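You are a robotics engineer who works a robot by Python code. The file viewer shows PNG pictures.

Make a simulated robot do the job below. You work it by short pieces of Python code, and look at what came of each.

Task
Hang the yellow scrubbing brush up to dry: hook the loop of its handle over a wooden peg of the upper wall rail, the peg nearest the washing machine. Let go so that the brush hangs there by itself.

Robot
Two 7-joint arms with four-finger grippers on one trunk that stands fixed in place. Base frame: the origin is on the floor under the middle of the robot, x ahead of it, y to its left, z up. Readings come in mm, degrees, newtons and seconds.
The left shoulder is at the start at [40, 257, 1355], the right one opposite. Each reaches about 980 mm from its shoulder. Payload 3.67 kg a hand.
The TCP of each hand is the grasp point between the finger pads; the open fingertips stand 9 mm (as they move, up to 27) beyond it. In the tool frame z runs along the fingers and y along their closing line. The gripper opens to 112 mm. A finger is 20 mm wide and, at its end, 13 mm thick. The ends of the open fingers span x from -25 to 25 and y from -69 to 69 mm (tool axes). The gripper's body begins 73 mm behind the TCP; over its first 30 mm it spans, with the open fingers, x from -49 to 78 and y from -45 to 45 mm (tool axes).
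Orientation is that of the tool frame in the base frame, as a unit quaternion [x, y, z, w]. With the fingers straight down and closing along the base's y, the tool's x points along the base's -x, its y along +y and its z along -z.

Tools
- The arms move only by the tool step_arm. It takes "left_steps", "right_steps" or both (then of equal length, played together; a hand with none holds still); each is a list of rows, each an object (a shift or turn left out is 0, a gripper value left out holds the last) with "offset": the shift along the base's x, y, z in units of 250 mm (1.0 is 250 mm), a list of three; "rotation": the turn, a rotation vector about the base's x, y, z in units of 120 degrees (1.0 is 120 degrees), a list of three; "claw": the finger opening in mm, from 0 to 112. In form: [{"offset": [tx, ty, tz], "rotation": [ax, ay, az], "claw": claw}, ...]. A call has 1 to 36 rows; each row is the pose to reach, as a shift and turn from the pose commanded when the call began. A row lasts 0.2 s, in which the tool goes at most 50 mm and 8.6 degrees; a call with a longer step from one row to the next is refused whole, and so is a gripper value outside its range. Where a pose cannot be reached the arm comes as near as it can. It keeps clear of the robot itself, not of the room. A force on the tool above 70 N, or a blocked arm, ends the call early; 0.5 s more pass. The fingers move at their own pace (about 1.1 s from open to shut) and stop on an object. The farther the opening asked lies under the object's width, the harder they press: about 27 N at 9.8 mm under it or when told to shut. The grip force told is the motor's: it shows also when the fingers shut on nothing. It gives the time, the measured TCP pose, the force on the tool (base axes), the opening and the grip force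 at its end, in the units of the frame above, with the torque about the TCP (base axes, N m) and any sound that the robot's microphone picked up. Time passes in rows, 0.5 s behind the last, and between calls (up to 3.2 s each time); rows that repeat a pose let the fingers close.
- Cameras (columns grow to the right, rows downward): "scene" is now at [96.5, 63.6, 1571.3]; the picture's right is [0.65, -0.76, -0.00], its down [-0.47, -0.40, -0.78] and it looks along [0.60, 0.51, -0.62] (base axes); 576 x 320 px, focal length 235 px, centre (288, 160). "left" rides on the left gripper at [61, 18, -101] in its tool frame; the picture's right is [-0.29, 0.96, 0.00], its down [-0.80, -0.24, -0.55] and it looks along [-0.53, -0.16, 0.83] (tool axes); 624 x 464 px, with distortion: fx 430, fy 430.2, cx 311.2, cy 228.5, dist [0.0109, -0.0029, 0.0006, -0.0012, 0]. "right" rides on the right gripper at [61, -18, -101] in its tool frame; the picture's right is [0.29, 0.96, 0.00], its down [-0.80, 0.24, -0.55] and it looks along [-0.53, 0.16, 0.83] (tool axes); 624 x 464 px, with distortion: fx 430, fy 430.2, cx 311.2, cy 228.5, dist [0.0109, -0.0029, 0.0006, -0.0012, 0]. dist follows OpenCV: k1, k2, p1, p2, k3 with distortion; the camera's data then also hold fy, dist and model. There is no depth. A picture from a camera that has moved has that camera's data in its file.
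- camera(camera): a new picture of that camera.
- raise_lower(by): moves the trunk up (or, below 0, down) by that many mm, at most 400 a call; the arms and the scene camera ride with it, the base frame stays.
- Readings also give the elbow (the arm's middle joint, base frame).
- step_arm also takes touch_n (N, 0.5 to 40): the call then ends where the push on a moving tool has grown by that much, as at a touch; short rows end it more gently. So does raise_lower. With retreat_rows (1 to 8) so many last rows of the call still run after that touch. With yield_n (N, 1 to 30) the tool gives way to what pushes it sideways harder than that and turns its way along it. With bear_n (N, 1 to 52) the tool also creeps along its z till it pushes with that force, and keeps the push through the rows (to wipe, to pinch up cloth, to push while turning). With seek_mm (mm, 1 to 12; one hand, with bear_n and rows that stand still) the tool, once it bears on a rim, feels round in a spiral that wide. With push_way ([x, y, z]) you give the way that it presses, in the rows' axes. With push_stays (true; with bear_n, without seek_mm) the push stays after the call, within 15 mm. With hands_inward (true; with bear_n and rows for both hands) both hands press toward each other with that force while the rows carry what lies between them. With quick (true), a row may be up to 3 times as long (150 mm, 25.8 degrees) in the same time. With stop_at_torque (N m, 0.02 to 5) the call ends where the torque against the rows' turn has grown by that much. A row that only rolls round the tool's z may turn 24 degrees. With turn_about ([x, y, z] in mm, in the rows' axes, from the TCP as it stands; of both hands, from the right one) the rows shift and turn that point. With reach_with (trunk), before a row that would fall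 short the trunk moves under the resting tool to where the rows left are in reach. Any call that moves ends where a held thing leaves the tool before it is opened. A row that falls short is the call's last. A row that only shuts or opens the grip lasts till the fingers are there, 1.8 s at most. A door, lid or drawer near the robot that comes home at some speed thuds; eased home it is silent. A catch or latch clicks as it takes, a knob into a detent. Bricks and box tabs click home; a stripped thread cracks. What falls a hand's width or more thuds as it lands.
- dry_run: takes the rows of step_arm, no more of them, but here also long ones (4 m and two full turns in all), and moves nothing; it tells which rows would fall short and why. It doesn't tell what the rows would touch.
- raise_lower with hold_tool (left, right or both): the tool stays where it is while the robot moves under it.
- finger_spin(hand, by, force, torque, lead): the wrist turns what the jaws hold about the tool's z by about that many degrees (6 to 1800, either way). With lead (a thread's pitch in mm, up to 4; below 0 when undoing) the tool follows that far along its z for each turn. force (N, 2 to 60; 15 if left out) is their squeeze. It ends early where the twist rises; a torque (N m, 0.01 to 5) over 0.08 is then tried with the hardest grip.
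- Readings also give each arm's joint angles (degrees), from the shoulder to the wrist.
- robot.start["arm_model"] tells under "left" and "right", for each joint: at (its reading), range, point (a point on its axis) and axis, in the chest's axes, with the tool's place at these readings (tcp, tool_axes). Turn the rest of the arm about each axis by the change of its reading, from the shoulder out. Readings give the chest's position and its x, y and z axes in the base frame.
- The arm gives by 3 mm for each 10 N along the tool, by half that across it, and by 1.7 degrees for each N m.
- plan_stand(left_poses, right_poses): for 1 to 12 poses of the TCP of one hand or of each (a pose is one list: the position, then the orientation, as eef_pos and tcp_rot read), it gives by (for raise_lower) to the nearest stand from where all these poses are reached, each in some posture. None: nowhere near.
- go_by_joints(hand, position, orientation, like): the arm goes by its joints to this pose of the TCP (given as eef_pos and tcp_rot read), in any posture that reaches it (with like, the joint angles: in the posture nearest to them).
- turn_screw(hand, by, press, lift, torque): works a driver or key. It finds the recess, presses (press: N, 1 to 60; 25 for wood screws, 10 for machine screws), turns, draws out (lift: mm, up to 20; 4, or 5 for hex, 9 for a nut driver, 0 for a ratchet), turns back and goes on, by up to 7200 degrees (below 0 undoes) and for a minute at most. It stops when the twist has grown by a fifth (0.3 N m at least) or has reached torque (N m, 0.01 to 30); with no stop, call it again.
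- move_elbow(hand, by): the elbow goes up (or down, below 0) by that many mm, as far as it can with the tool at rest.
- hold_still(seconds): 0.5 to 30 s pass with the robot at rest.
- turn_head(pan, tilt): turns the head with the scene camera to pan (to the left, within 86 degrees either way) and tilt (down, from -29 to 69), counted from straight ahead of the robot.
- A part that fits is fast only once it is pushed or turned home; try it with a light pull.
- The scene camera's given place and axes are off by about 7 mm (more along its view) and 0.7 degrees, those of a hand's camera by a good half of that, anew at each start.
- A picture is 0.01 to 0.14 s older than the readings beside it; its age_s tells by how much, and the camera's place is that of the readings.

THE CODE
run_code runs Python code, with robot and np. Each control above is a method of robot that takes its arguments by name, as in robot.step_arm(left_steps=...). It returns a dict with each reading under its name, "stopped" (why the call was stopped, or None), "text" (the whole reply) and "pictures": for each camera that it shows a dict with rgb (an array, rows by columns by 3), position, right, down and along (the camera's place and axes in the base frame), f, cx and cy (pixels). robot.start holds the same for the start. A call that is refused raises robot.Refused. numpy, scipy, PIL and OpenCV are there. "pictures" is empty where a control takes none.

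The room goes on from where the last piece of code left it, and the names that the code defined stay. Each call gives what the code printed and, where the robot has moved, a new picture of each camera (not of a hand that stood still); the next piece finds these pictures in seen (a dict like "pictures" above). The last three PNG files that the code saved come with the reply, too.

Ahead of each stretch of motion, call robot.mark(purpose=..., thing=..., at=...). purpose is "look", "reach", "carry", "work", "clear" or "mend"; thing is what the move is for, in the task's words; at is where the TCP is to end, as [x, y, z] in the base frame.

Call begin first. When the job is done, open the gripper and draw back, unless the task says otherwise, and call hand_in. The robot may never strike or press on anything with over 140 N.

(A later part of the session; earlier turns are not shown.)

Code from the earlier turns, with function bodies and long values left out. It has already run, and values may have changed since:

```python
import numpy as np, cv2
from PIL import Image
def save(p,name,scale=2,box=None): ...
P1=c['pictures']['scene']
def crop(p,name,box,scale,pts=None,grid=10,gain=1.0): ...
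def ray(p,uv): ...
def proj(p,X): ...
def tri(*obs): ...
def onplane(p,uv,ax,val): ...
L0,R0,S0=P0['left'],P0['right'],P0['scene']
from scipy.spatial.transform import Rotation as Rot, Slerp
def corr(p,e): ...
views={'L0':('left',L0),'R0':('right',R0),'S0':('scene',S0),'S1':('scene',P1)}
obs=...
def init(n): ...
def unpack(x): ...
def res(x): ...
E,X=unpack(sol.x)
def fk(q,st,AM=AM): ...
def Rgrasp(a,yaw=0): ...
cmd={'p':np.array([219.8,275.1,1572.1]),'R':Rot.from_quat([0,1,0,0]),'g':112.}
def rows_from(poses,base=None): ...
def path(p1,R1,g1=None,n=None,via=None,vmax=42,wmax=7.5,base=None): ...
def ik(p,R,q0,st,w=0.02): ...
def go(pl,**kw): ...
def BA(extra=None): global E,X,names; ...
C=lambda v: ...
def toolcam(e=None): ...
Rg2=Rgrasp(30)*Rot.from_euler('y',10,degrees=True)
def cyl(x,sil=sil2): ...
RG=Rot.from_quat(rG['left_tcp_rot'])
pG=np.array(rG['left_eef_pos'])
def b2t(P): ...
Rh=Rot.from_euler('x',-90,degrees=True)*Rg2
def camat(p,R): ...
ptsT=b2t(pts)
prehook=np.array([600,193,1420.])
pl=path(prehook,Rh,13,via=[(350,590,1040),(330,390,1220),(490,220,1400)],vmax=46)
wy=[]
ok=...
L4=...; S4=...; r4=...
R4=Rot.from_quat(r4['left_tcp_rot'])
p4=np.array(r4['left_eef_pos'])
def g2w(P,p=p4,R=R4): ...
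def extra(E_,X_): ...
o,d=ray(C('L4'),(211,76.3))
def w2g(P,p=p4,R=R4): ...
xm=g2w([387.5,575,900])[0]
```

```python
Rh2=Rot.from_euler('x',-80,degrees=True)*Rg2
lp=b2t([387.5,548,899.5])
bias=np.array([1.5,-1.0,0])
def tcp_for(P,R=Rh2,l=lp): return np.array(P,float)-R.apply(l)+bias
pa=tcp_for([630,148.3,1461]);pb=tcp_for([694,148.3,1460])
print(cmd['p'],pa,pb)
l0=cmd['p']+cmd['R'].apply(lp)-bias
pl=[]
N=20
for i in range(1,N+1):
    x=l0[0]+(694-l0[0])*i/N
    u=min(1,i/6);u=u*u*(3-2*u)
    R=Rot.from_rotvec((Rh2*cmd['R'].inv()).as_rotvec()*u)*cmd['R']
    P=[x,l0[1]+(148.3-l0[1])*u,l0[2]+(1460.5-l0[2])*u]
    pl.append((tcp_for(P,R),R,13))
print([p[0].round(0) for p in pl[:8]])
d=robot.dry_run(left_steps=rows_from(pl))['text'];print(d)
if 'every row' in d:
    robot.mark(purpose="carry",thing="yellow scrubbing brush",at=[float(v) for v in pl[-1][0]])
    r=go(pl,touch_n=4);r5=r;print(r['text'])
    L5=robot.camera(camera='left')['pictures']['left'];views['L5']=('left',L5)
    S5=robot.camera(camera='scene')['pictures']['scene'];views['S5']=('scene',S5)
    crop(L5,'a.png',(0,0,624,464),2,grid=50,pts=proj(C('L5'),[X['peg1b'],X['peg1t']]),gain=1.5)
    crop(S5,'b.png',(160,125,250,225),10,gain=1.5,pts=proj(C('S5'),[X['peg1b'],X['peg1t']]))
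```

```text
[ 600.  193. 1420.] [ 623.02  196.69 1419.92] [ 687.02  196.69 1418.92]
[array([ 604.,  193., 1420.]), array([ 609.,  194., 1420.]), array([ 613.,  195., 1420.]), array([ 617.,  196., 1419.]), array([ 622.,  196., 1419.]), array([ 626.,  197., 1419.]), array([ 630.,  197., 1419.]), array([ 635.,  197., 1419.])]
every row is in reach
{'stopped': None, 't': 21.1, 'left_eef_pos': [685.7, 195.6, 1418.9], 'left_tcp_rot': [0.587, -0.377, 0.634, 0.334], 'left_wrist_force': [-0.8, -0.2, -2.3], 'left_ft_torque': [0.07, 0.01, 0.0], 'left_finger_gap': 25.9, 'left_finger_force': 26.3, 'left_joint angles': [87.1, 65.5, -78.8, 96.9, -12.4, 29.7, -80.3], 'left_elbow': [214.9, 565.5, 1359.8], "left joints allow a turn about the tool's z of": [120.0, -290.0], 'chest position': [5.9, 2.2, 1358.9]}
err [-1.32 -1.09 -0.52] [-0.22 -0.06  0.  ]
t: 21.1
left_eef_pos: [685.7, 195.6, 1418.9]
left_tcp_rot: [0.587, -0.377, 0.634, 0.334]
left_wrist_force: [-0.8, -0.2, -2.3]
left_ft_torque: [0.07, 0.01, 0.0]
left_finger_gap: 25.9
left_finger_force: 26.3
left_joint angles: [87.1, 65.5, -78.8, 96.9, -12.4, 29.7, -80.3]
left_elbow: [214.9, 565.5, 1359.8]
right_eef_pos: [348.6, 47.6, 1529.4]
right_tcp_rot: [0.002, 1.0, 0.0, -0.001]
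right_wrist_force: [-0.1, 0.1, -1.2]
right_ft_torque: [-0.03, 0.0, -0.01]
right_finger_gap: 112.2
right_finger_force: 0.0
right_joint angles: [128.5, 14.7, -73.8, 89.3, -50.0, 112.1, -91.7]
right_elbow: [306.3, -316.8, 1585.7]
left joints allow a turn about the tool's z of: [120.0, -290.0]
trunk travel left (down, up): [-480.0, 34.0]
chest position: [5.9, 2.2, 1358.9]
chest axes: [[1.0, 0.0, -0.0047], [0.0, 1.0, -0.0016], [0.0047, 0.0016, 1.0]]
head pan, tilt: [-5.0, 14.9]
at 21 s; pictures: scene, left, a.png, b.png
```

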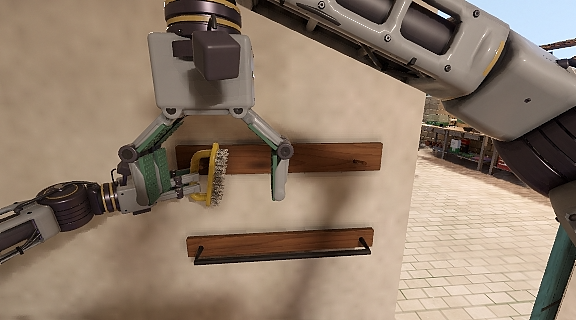

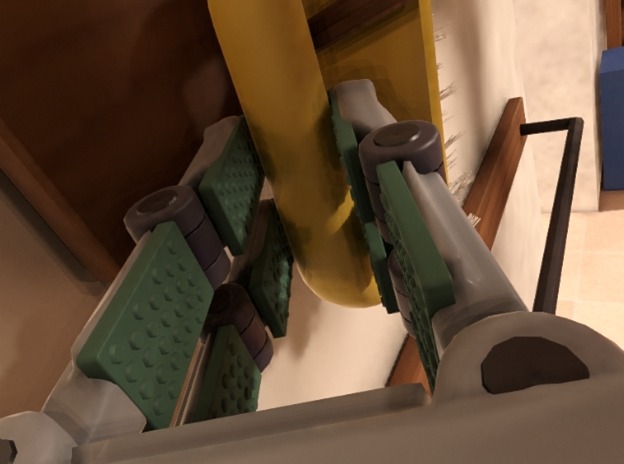

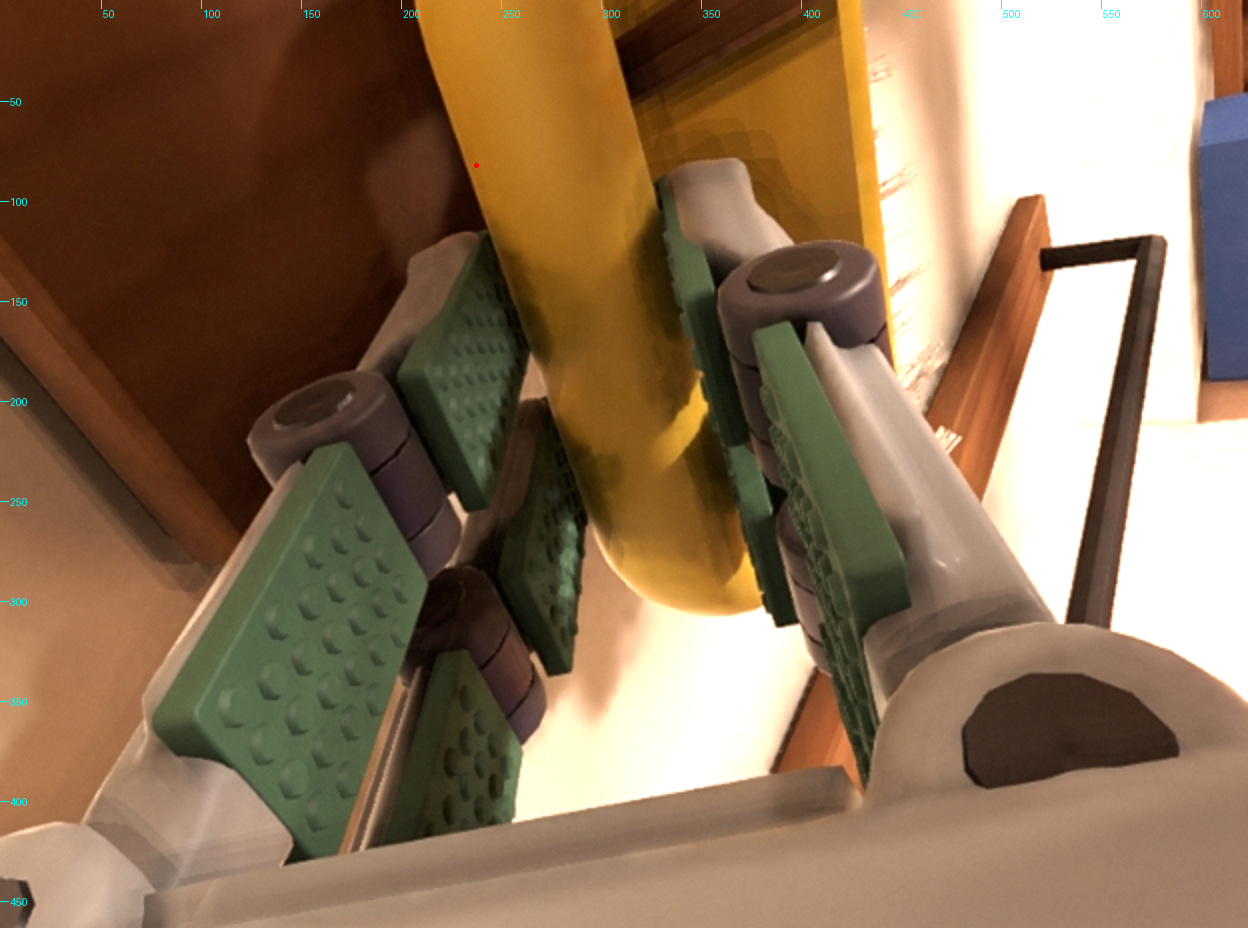

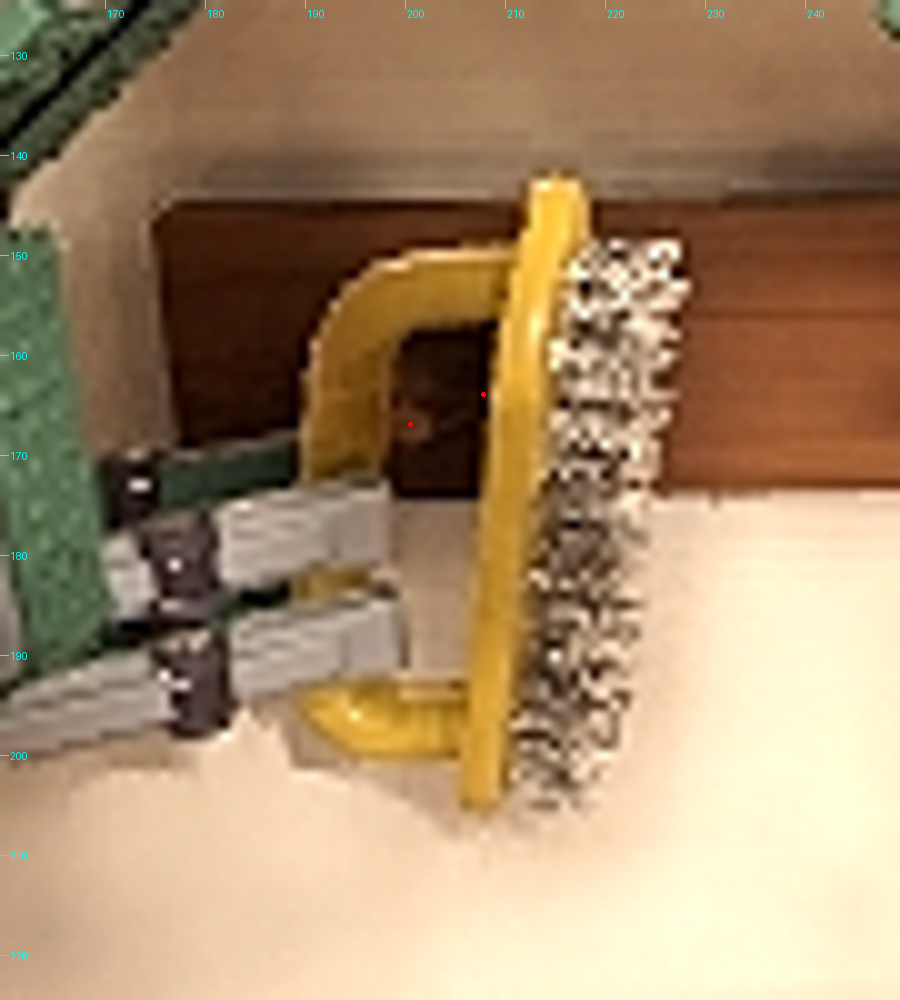

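```python
p0=cmd['p'].copy()
dz=[3,7,10,12]+list(np.arange(13,26,.9))
pl=[(p0+np.array([2.5*min(1,z/12),2.5*min(1,z/12),-z]),Rh2,13) for z in dz]
robot.mark(purpose="carry",thing="yellow scrubbing brush",at=[float(v) for v in p0+[2.5,2.5,-18]])
r=go(pl,touch_n=2);r6=r;print(r['text'])
L6=robot.camera(camera='left')['pictures']['left'];views['L6']=('left',L6)
S6=robot.camera(camera='scene')['pictures']['scene'];views['S6']=('scene',S6)
crop(S6,'b.png',(160,125,250,225),10,gain=1.8,pts=proj(C('S6'),[X['peg1b'],X['peg1t']]))
```

```text
{'stopped': "stopped in row 13 (left hand): the force on the tool changed by as much as was asked; the commanded pose now lies on the row's line, as far along as the tool got", 't': 24.3, 'left_eef_pos': [687.4, 199.5, 1402.4], 'left_tcp_rot': [0.588, -0.374, 0.635, 0.333], 'left_wrist_force': [0.6, 1.2, 0.4], 'left_ft_torque': [0.02, 0.02, 0.04], 'left_finger_gap': 26.0, 'left_finger_force': 26.6, 'left_joint angles': [84.1, 65.4, -77.5, 96.5, -11.3, 30.0, -83.0], 'left_elbow': [212.9, 564.0, 1345.6], "left joints allow a turn about the tool's z of": [120.0, -290.0], 'chest position': [5.7, 2.2, 1358.9]}
err [  0.38   2.81 -17.02] [-0.38  0.01  0.36]
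t: 24.3
left_eef_pos: [687.4, 199.5, 1402.4]
left_tcp_rot: [0.588, -0.374, 0.635, 0.333]
left_wrist_force: [0.6, 1.2, 0.4]
left_ft_torque: [0.02, 0.02, 0.04]
left_finger_gap: 26.0
left_finger_force: 26.6
left_joint angles: [84.1, 65.4, -77.5, 96.5, -11.3, 30.0, -83.0]
left_elbow: [212.9, 564.0, 1345.6]
right_eef_pos: [348.5, 47.6, 1529.4]
right_tcp_rot: [0.002, 1.0, 0.0, -0.001]
right_wrist_force: [-0.4, -0.1, -0.1]
right_ft_torque: [-0.02, -0.01, 0.01]
right_finger_gap: 112.2
right_finger_force: 0.1
right_joint angles: [128.5, 14.7, -73.8, 89.3, -50.0, 112.1, -91.7]
right_elbow: [306.7, -316.3, 1584.0]
left joints allow a turn about the tool's z of: [120.0, -290.0]
trunk travel left (down, up): [-480.0, 34.0]
chest position: [5.7, 2.2, 1358.9]
chest axes: [[1.0, 0.0, -0.0045], [0.0, 1.0, -0.0016], [0.0045, 0.0016, 1.0]]
head pan, tilt: [-5.0, 14.9]
stopped in row 13 (left hand): the force on the tool changed by as much as was asked; the commanded pose now lies on the row's line, as far along as the tool got
at 24 s; pictures: scene, left, b.png
```

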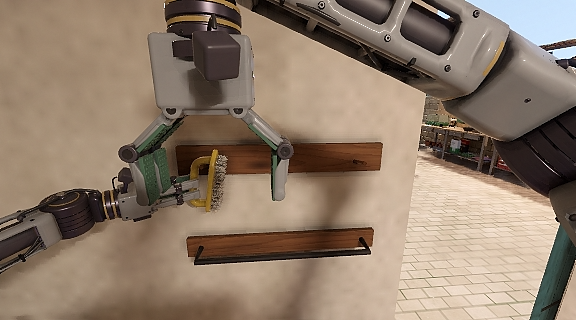

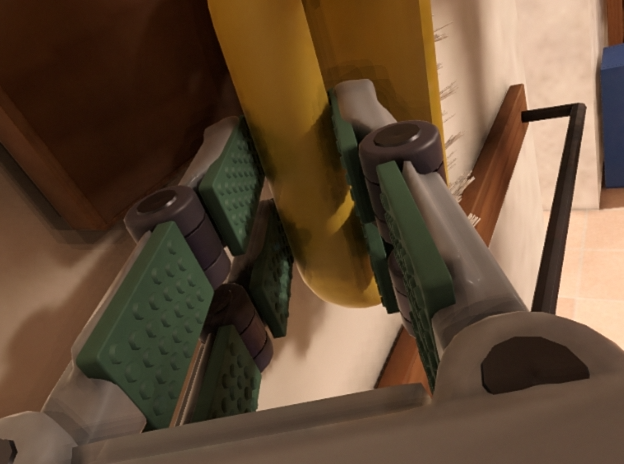

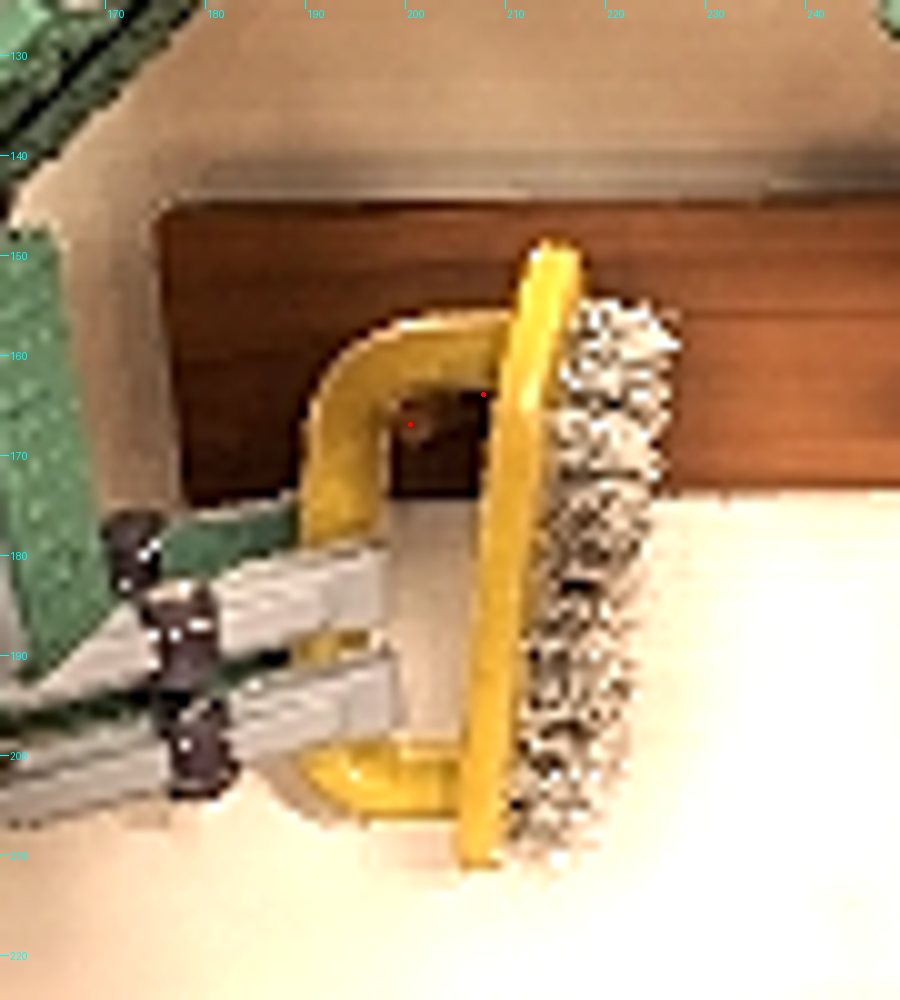

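```python
cmd['p']=np.array(r6['left_eef_pos']);p0=cmd['p'].copy()
zt=Rh2.apply([0,0,1]);yt=Rh2.apply([0,1,0])
pl=[(p0,Rh2,29),(p0+yt*1,Rh2,34),(p0+yt*1.5,Rh2,38),(p0+yt*1.5,Rh2,38)]
for dd in [3,9,18,30,46,66,90,114,134,148,155]:
    u=max(0,(dd-40)/115)
    pl.append((p0+yt*(1.5+25*u)-zt*dd+np.array([0,0,30*u]),Rh2,38+42*u))
d=robot.dry_run(left_steps=rows_from(pl))['text'];print(d,pl[-1][0])
if 'every row' in d:
    robot.mark(purpose="clear",thing="yellow scrubbing brush",at=[float(v) for v in pl[-1][0]])
    r=go(pl);print(r['text'])
    L7=robot.camera(camera='left')['pictures']['left'];views['L7']=('left',L7)
    S7=robot.camera(camera='scene')['pictures']['scene'];views['S7']=('scene',S7)
    crop(L7,'a.png',(0,0,624,464),2,grid=50,pts=proj(C('L7'),[X['peg1b'],X['peg1t']]),gain=1.5)
    crop(S7,'b.png',(160,125,250,225),10,gain=1.5,pts=proj(C('S7'),[X['peg1b'],X['peg1t']]))
```

```text
every row is in reach [ 588.13  321.31 1426.55]
{'stopped': None, 't': 27.8, 'left_eef_pos': [589.2, 320.1, 1425.3], 'left_tcp_rot': [0.588, -0.378, 0.633, 0.334], 'left_wrist_force': [0.2, 0.3, 1.2], 'left_ft_torque': [0.0, -0.02, 0.02], 'left_finger_gap': 79.9, 'left_finger_force': 0.1, 'left_joint angles': [80.7, 87.0, -71.6, 105.6, -5.9, 42.4, -83.3], 'left_elbow': [88.7, 606.2, 1361.1], "left joints allow a turn about the tool's z of": [90.0, -250.0], 'chest position': [4.9, 3.5, 1359.1]}
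err [ 1.07 -1.21 -1.25] [-0.07  0.04 -0.06]
t: 27.8
left_eef_pos: [589.2, 320.1, 1425.3]
left_tcp_rot: [0.588, -0.378, 0.633, 0.334]
left_wrist_force: [0.2, 0.3, 1.2]
left_ft_torque: [0.0, -0.02, 0.02]
left_finger_gap: 79.9
left_finger_force: 0.1
left_joint angles: [80.7, 87.0, -71.6, 105.6, -5.9, 42.4, -83.3]
left_elbow: [88.7, 606.2, 1361.1]
right_eef_pos: [348.5, 47.6, 1529.4]
right_tcp_rot: [0.001, 1.0, 0.0, -0.001]
right_wrist_force: [-0.2, -0.1, -0.1]
right_ft_torque: [0.0, -0.02, 0.01]
right_finger_gap: 112.2
right_finger_force: 0.1
right_joint angles: [128.4, 14.8, -73.9, 89.2, -50.1, 112.1, -91.8]
right_elbow: [306.0, -313.6, 1584.1]
left joints allow a turn about the tool's z of: [90.0, -250.0]
trunk travel left (down, up): [-480.0, 34.0]
chest position: [4.9, 3.5, 1359.1]
chest axes: [[1.0, 0.0, -0.0038], [0.0, 1.0, -0.0021], [0.0038, 0.0021, 1.0]]
head pan, tilt: [-5.0, 14.9]
at 28 s; pictures: scene, left, a.png, b.png
```

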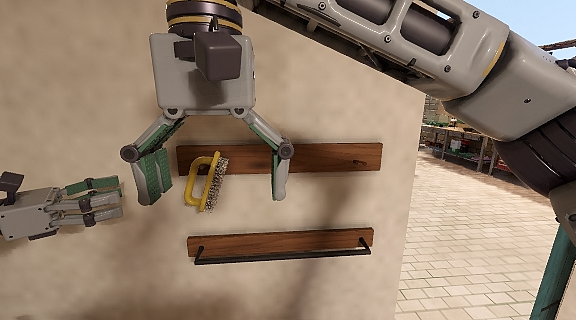

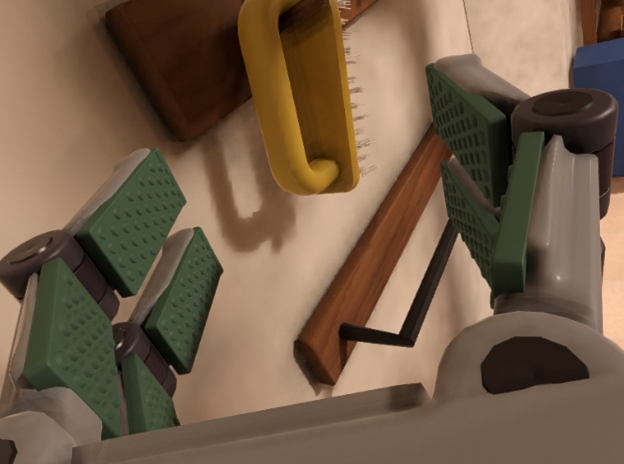

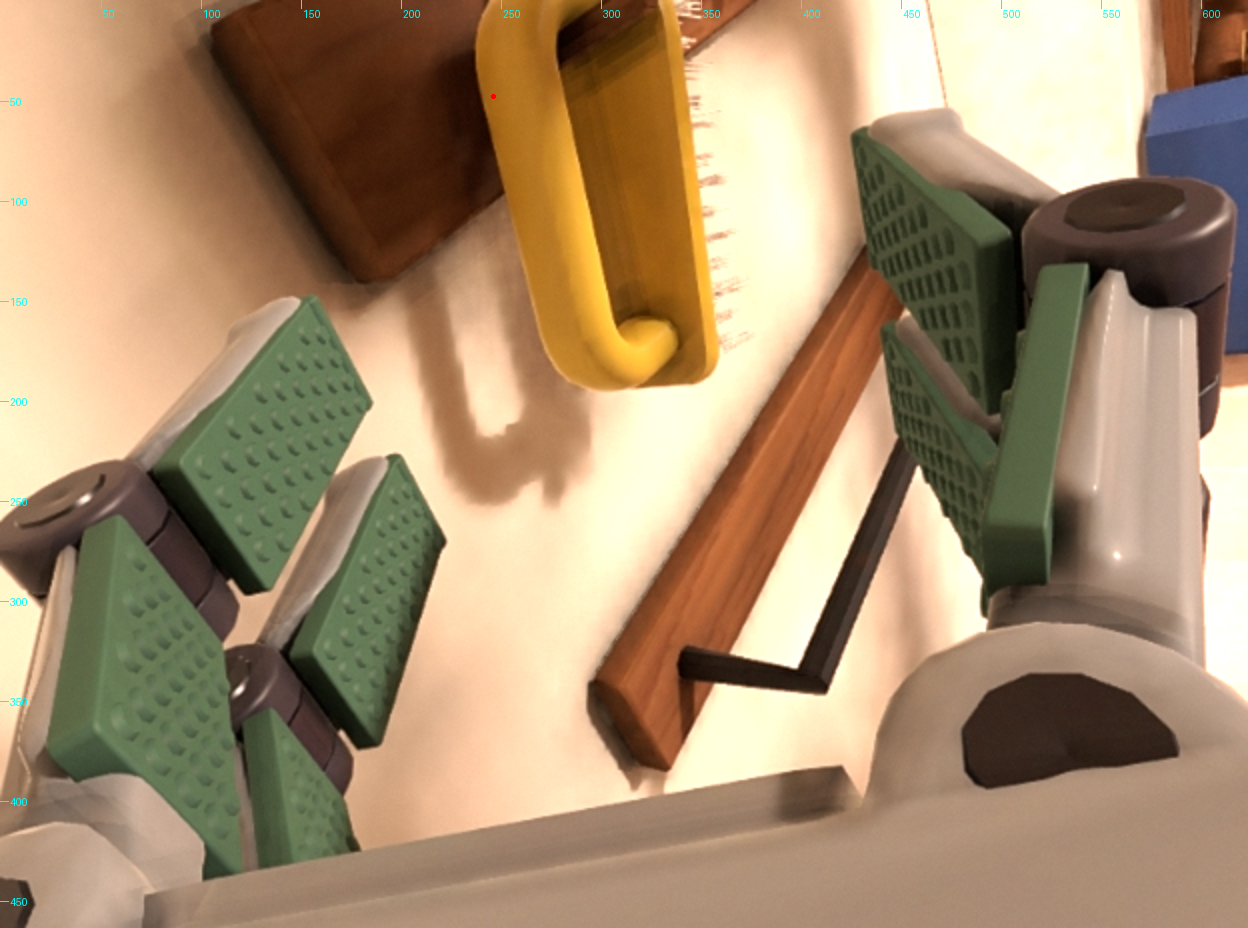

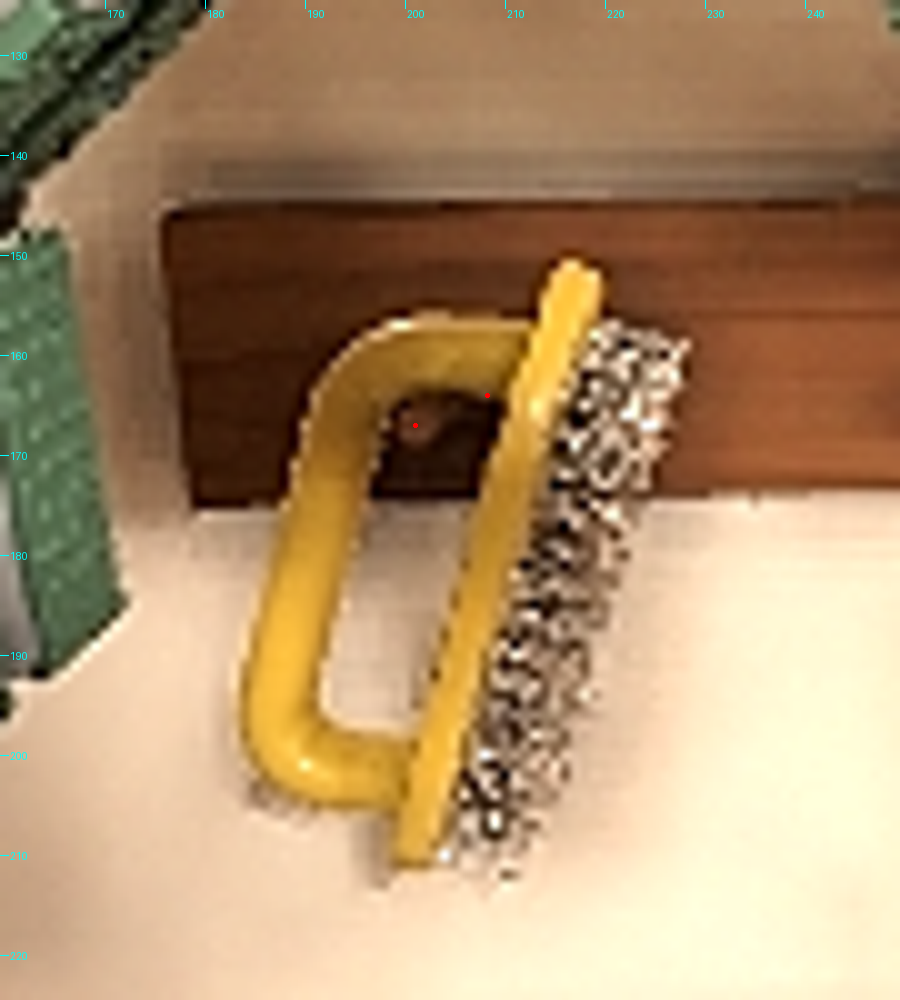

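```python
r=robot.hold_still(seconds=2);print(r['text'])
L8=robot.camera(camera='left')['pictures']['left'];R8=robot.camera(camera='right')['pictures']['right'];S8=robot.camera(camera='scene')['pictures']['scene']
Image.fromarray(np.hstack([L7['rgb'],L8['rgb']])).save('a.png')
Image.fromarray(np.hstack([R0['rgb'],R8['rgb']])).save('b.png')
crop(S8,'c.png',(160,125,250,225),8,gain=1.5)
```

```text
t: 29.8
left_eef_pos: [589.2, 320.3, 1425.5]
left_tcp_rot: [0.587, -0.378, 0.632, 0.335]
left_wrist_force: [0.4, -0.2, 0.9]
left_mean force: [-0.06, -0.04, 0.01]
left_ft_torque: [0.02, 0.01, -0.03]
left_finger_gap: 79.9
left_finger_force: 0.1
left_joint angles: [80.7, 87.0, -71.6, 105.6, -5.9, 42.4, -83.3]
left_elbow: [88.7, 606.2, 1361.1]
right_eef_pos: [348.3, 47.7, 1529.5]
right_tcp_rot: [0.001, 1.0, 0.0, -0.001]
right_wrist_force: [0.9, 0.0, 0.1]
right_mean force: [0.09, 0.04, -0.08]
right_ft_torque: [-0.04, 0.01, 0.02]
right_finger_gap: 112.2
right_finger_force: 0.0
right_joint angles: [128.5, 14.8, -73.9, 89.3, -50.1, 112.1, -91.8]
right_elbow: [306.0, -313.6, 1584.1]
trunk travel left (down, up): [-480.0, 34.0]
chest position: [4.9, 3.4, 1359.1]
chest axes: [[1.0, 0.0, -0.0038], [0.0, 1.0, -0.0021], [0.0038, 0.0021, 1.0]]
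head pan, tilt: [-5.0, 14.9]
at 30 s; pictures: scene, a.png, b.png, c.png
```

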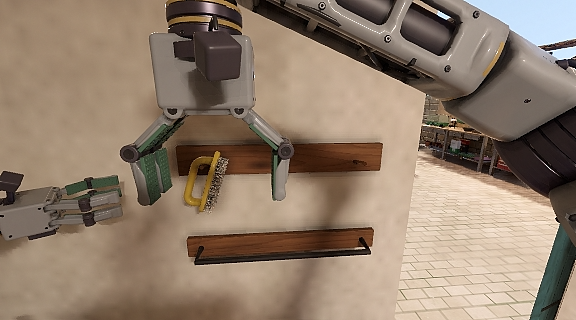

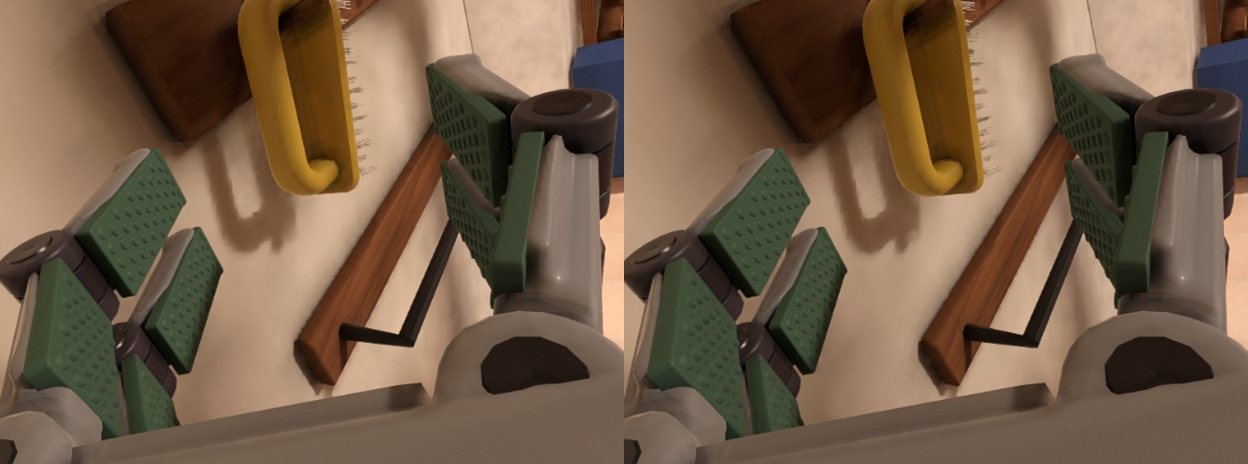

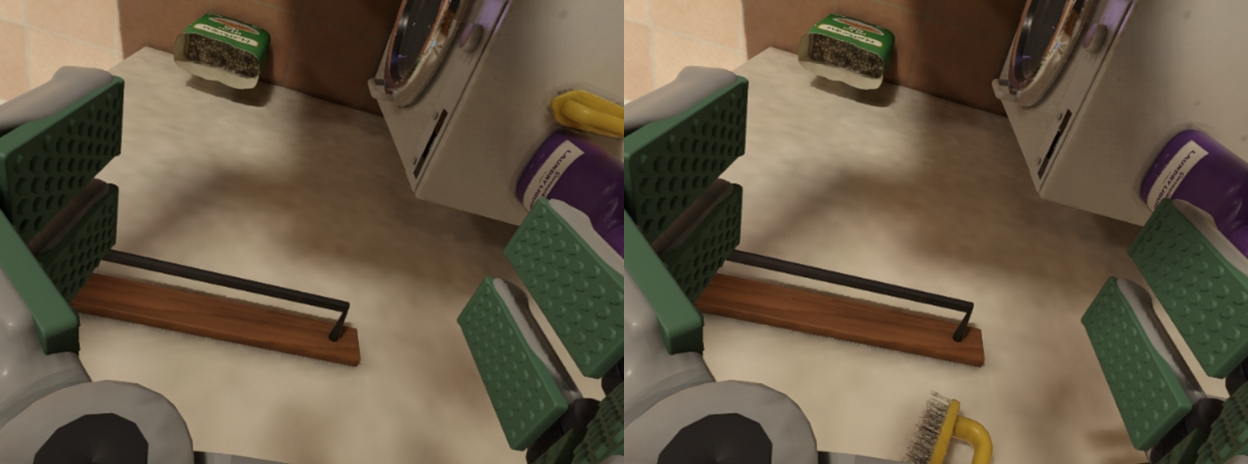

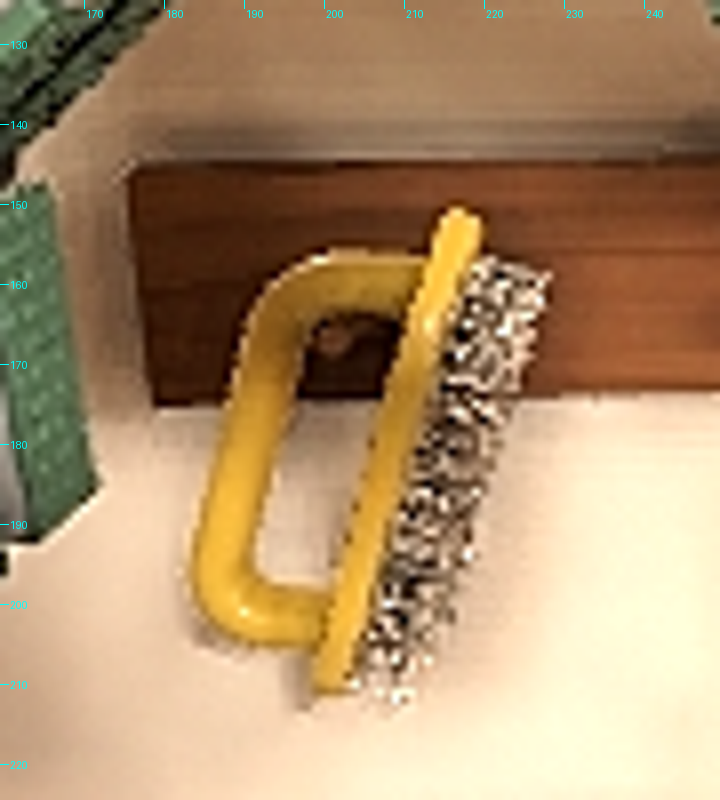

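Request:
hand_in()

```text
Handed in.
```

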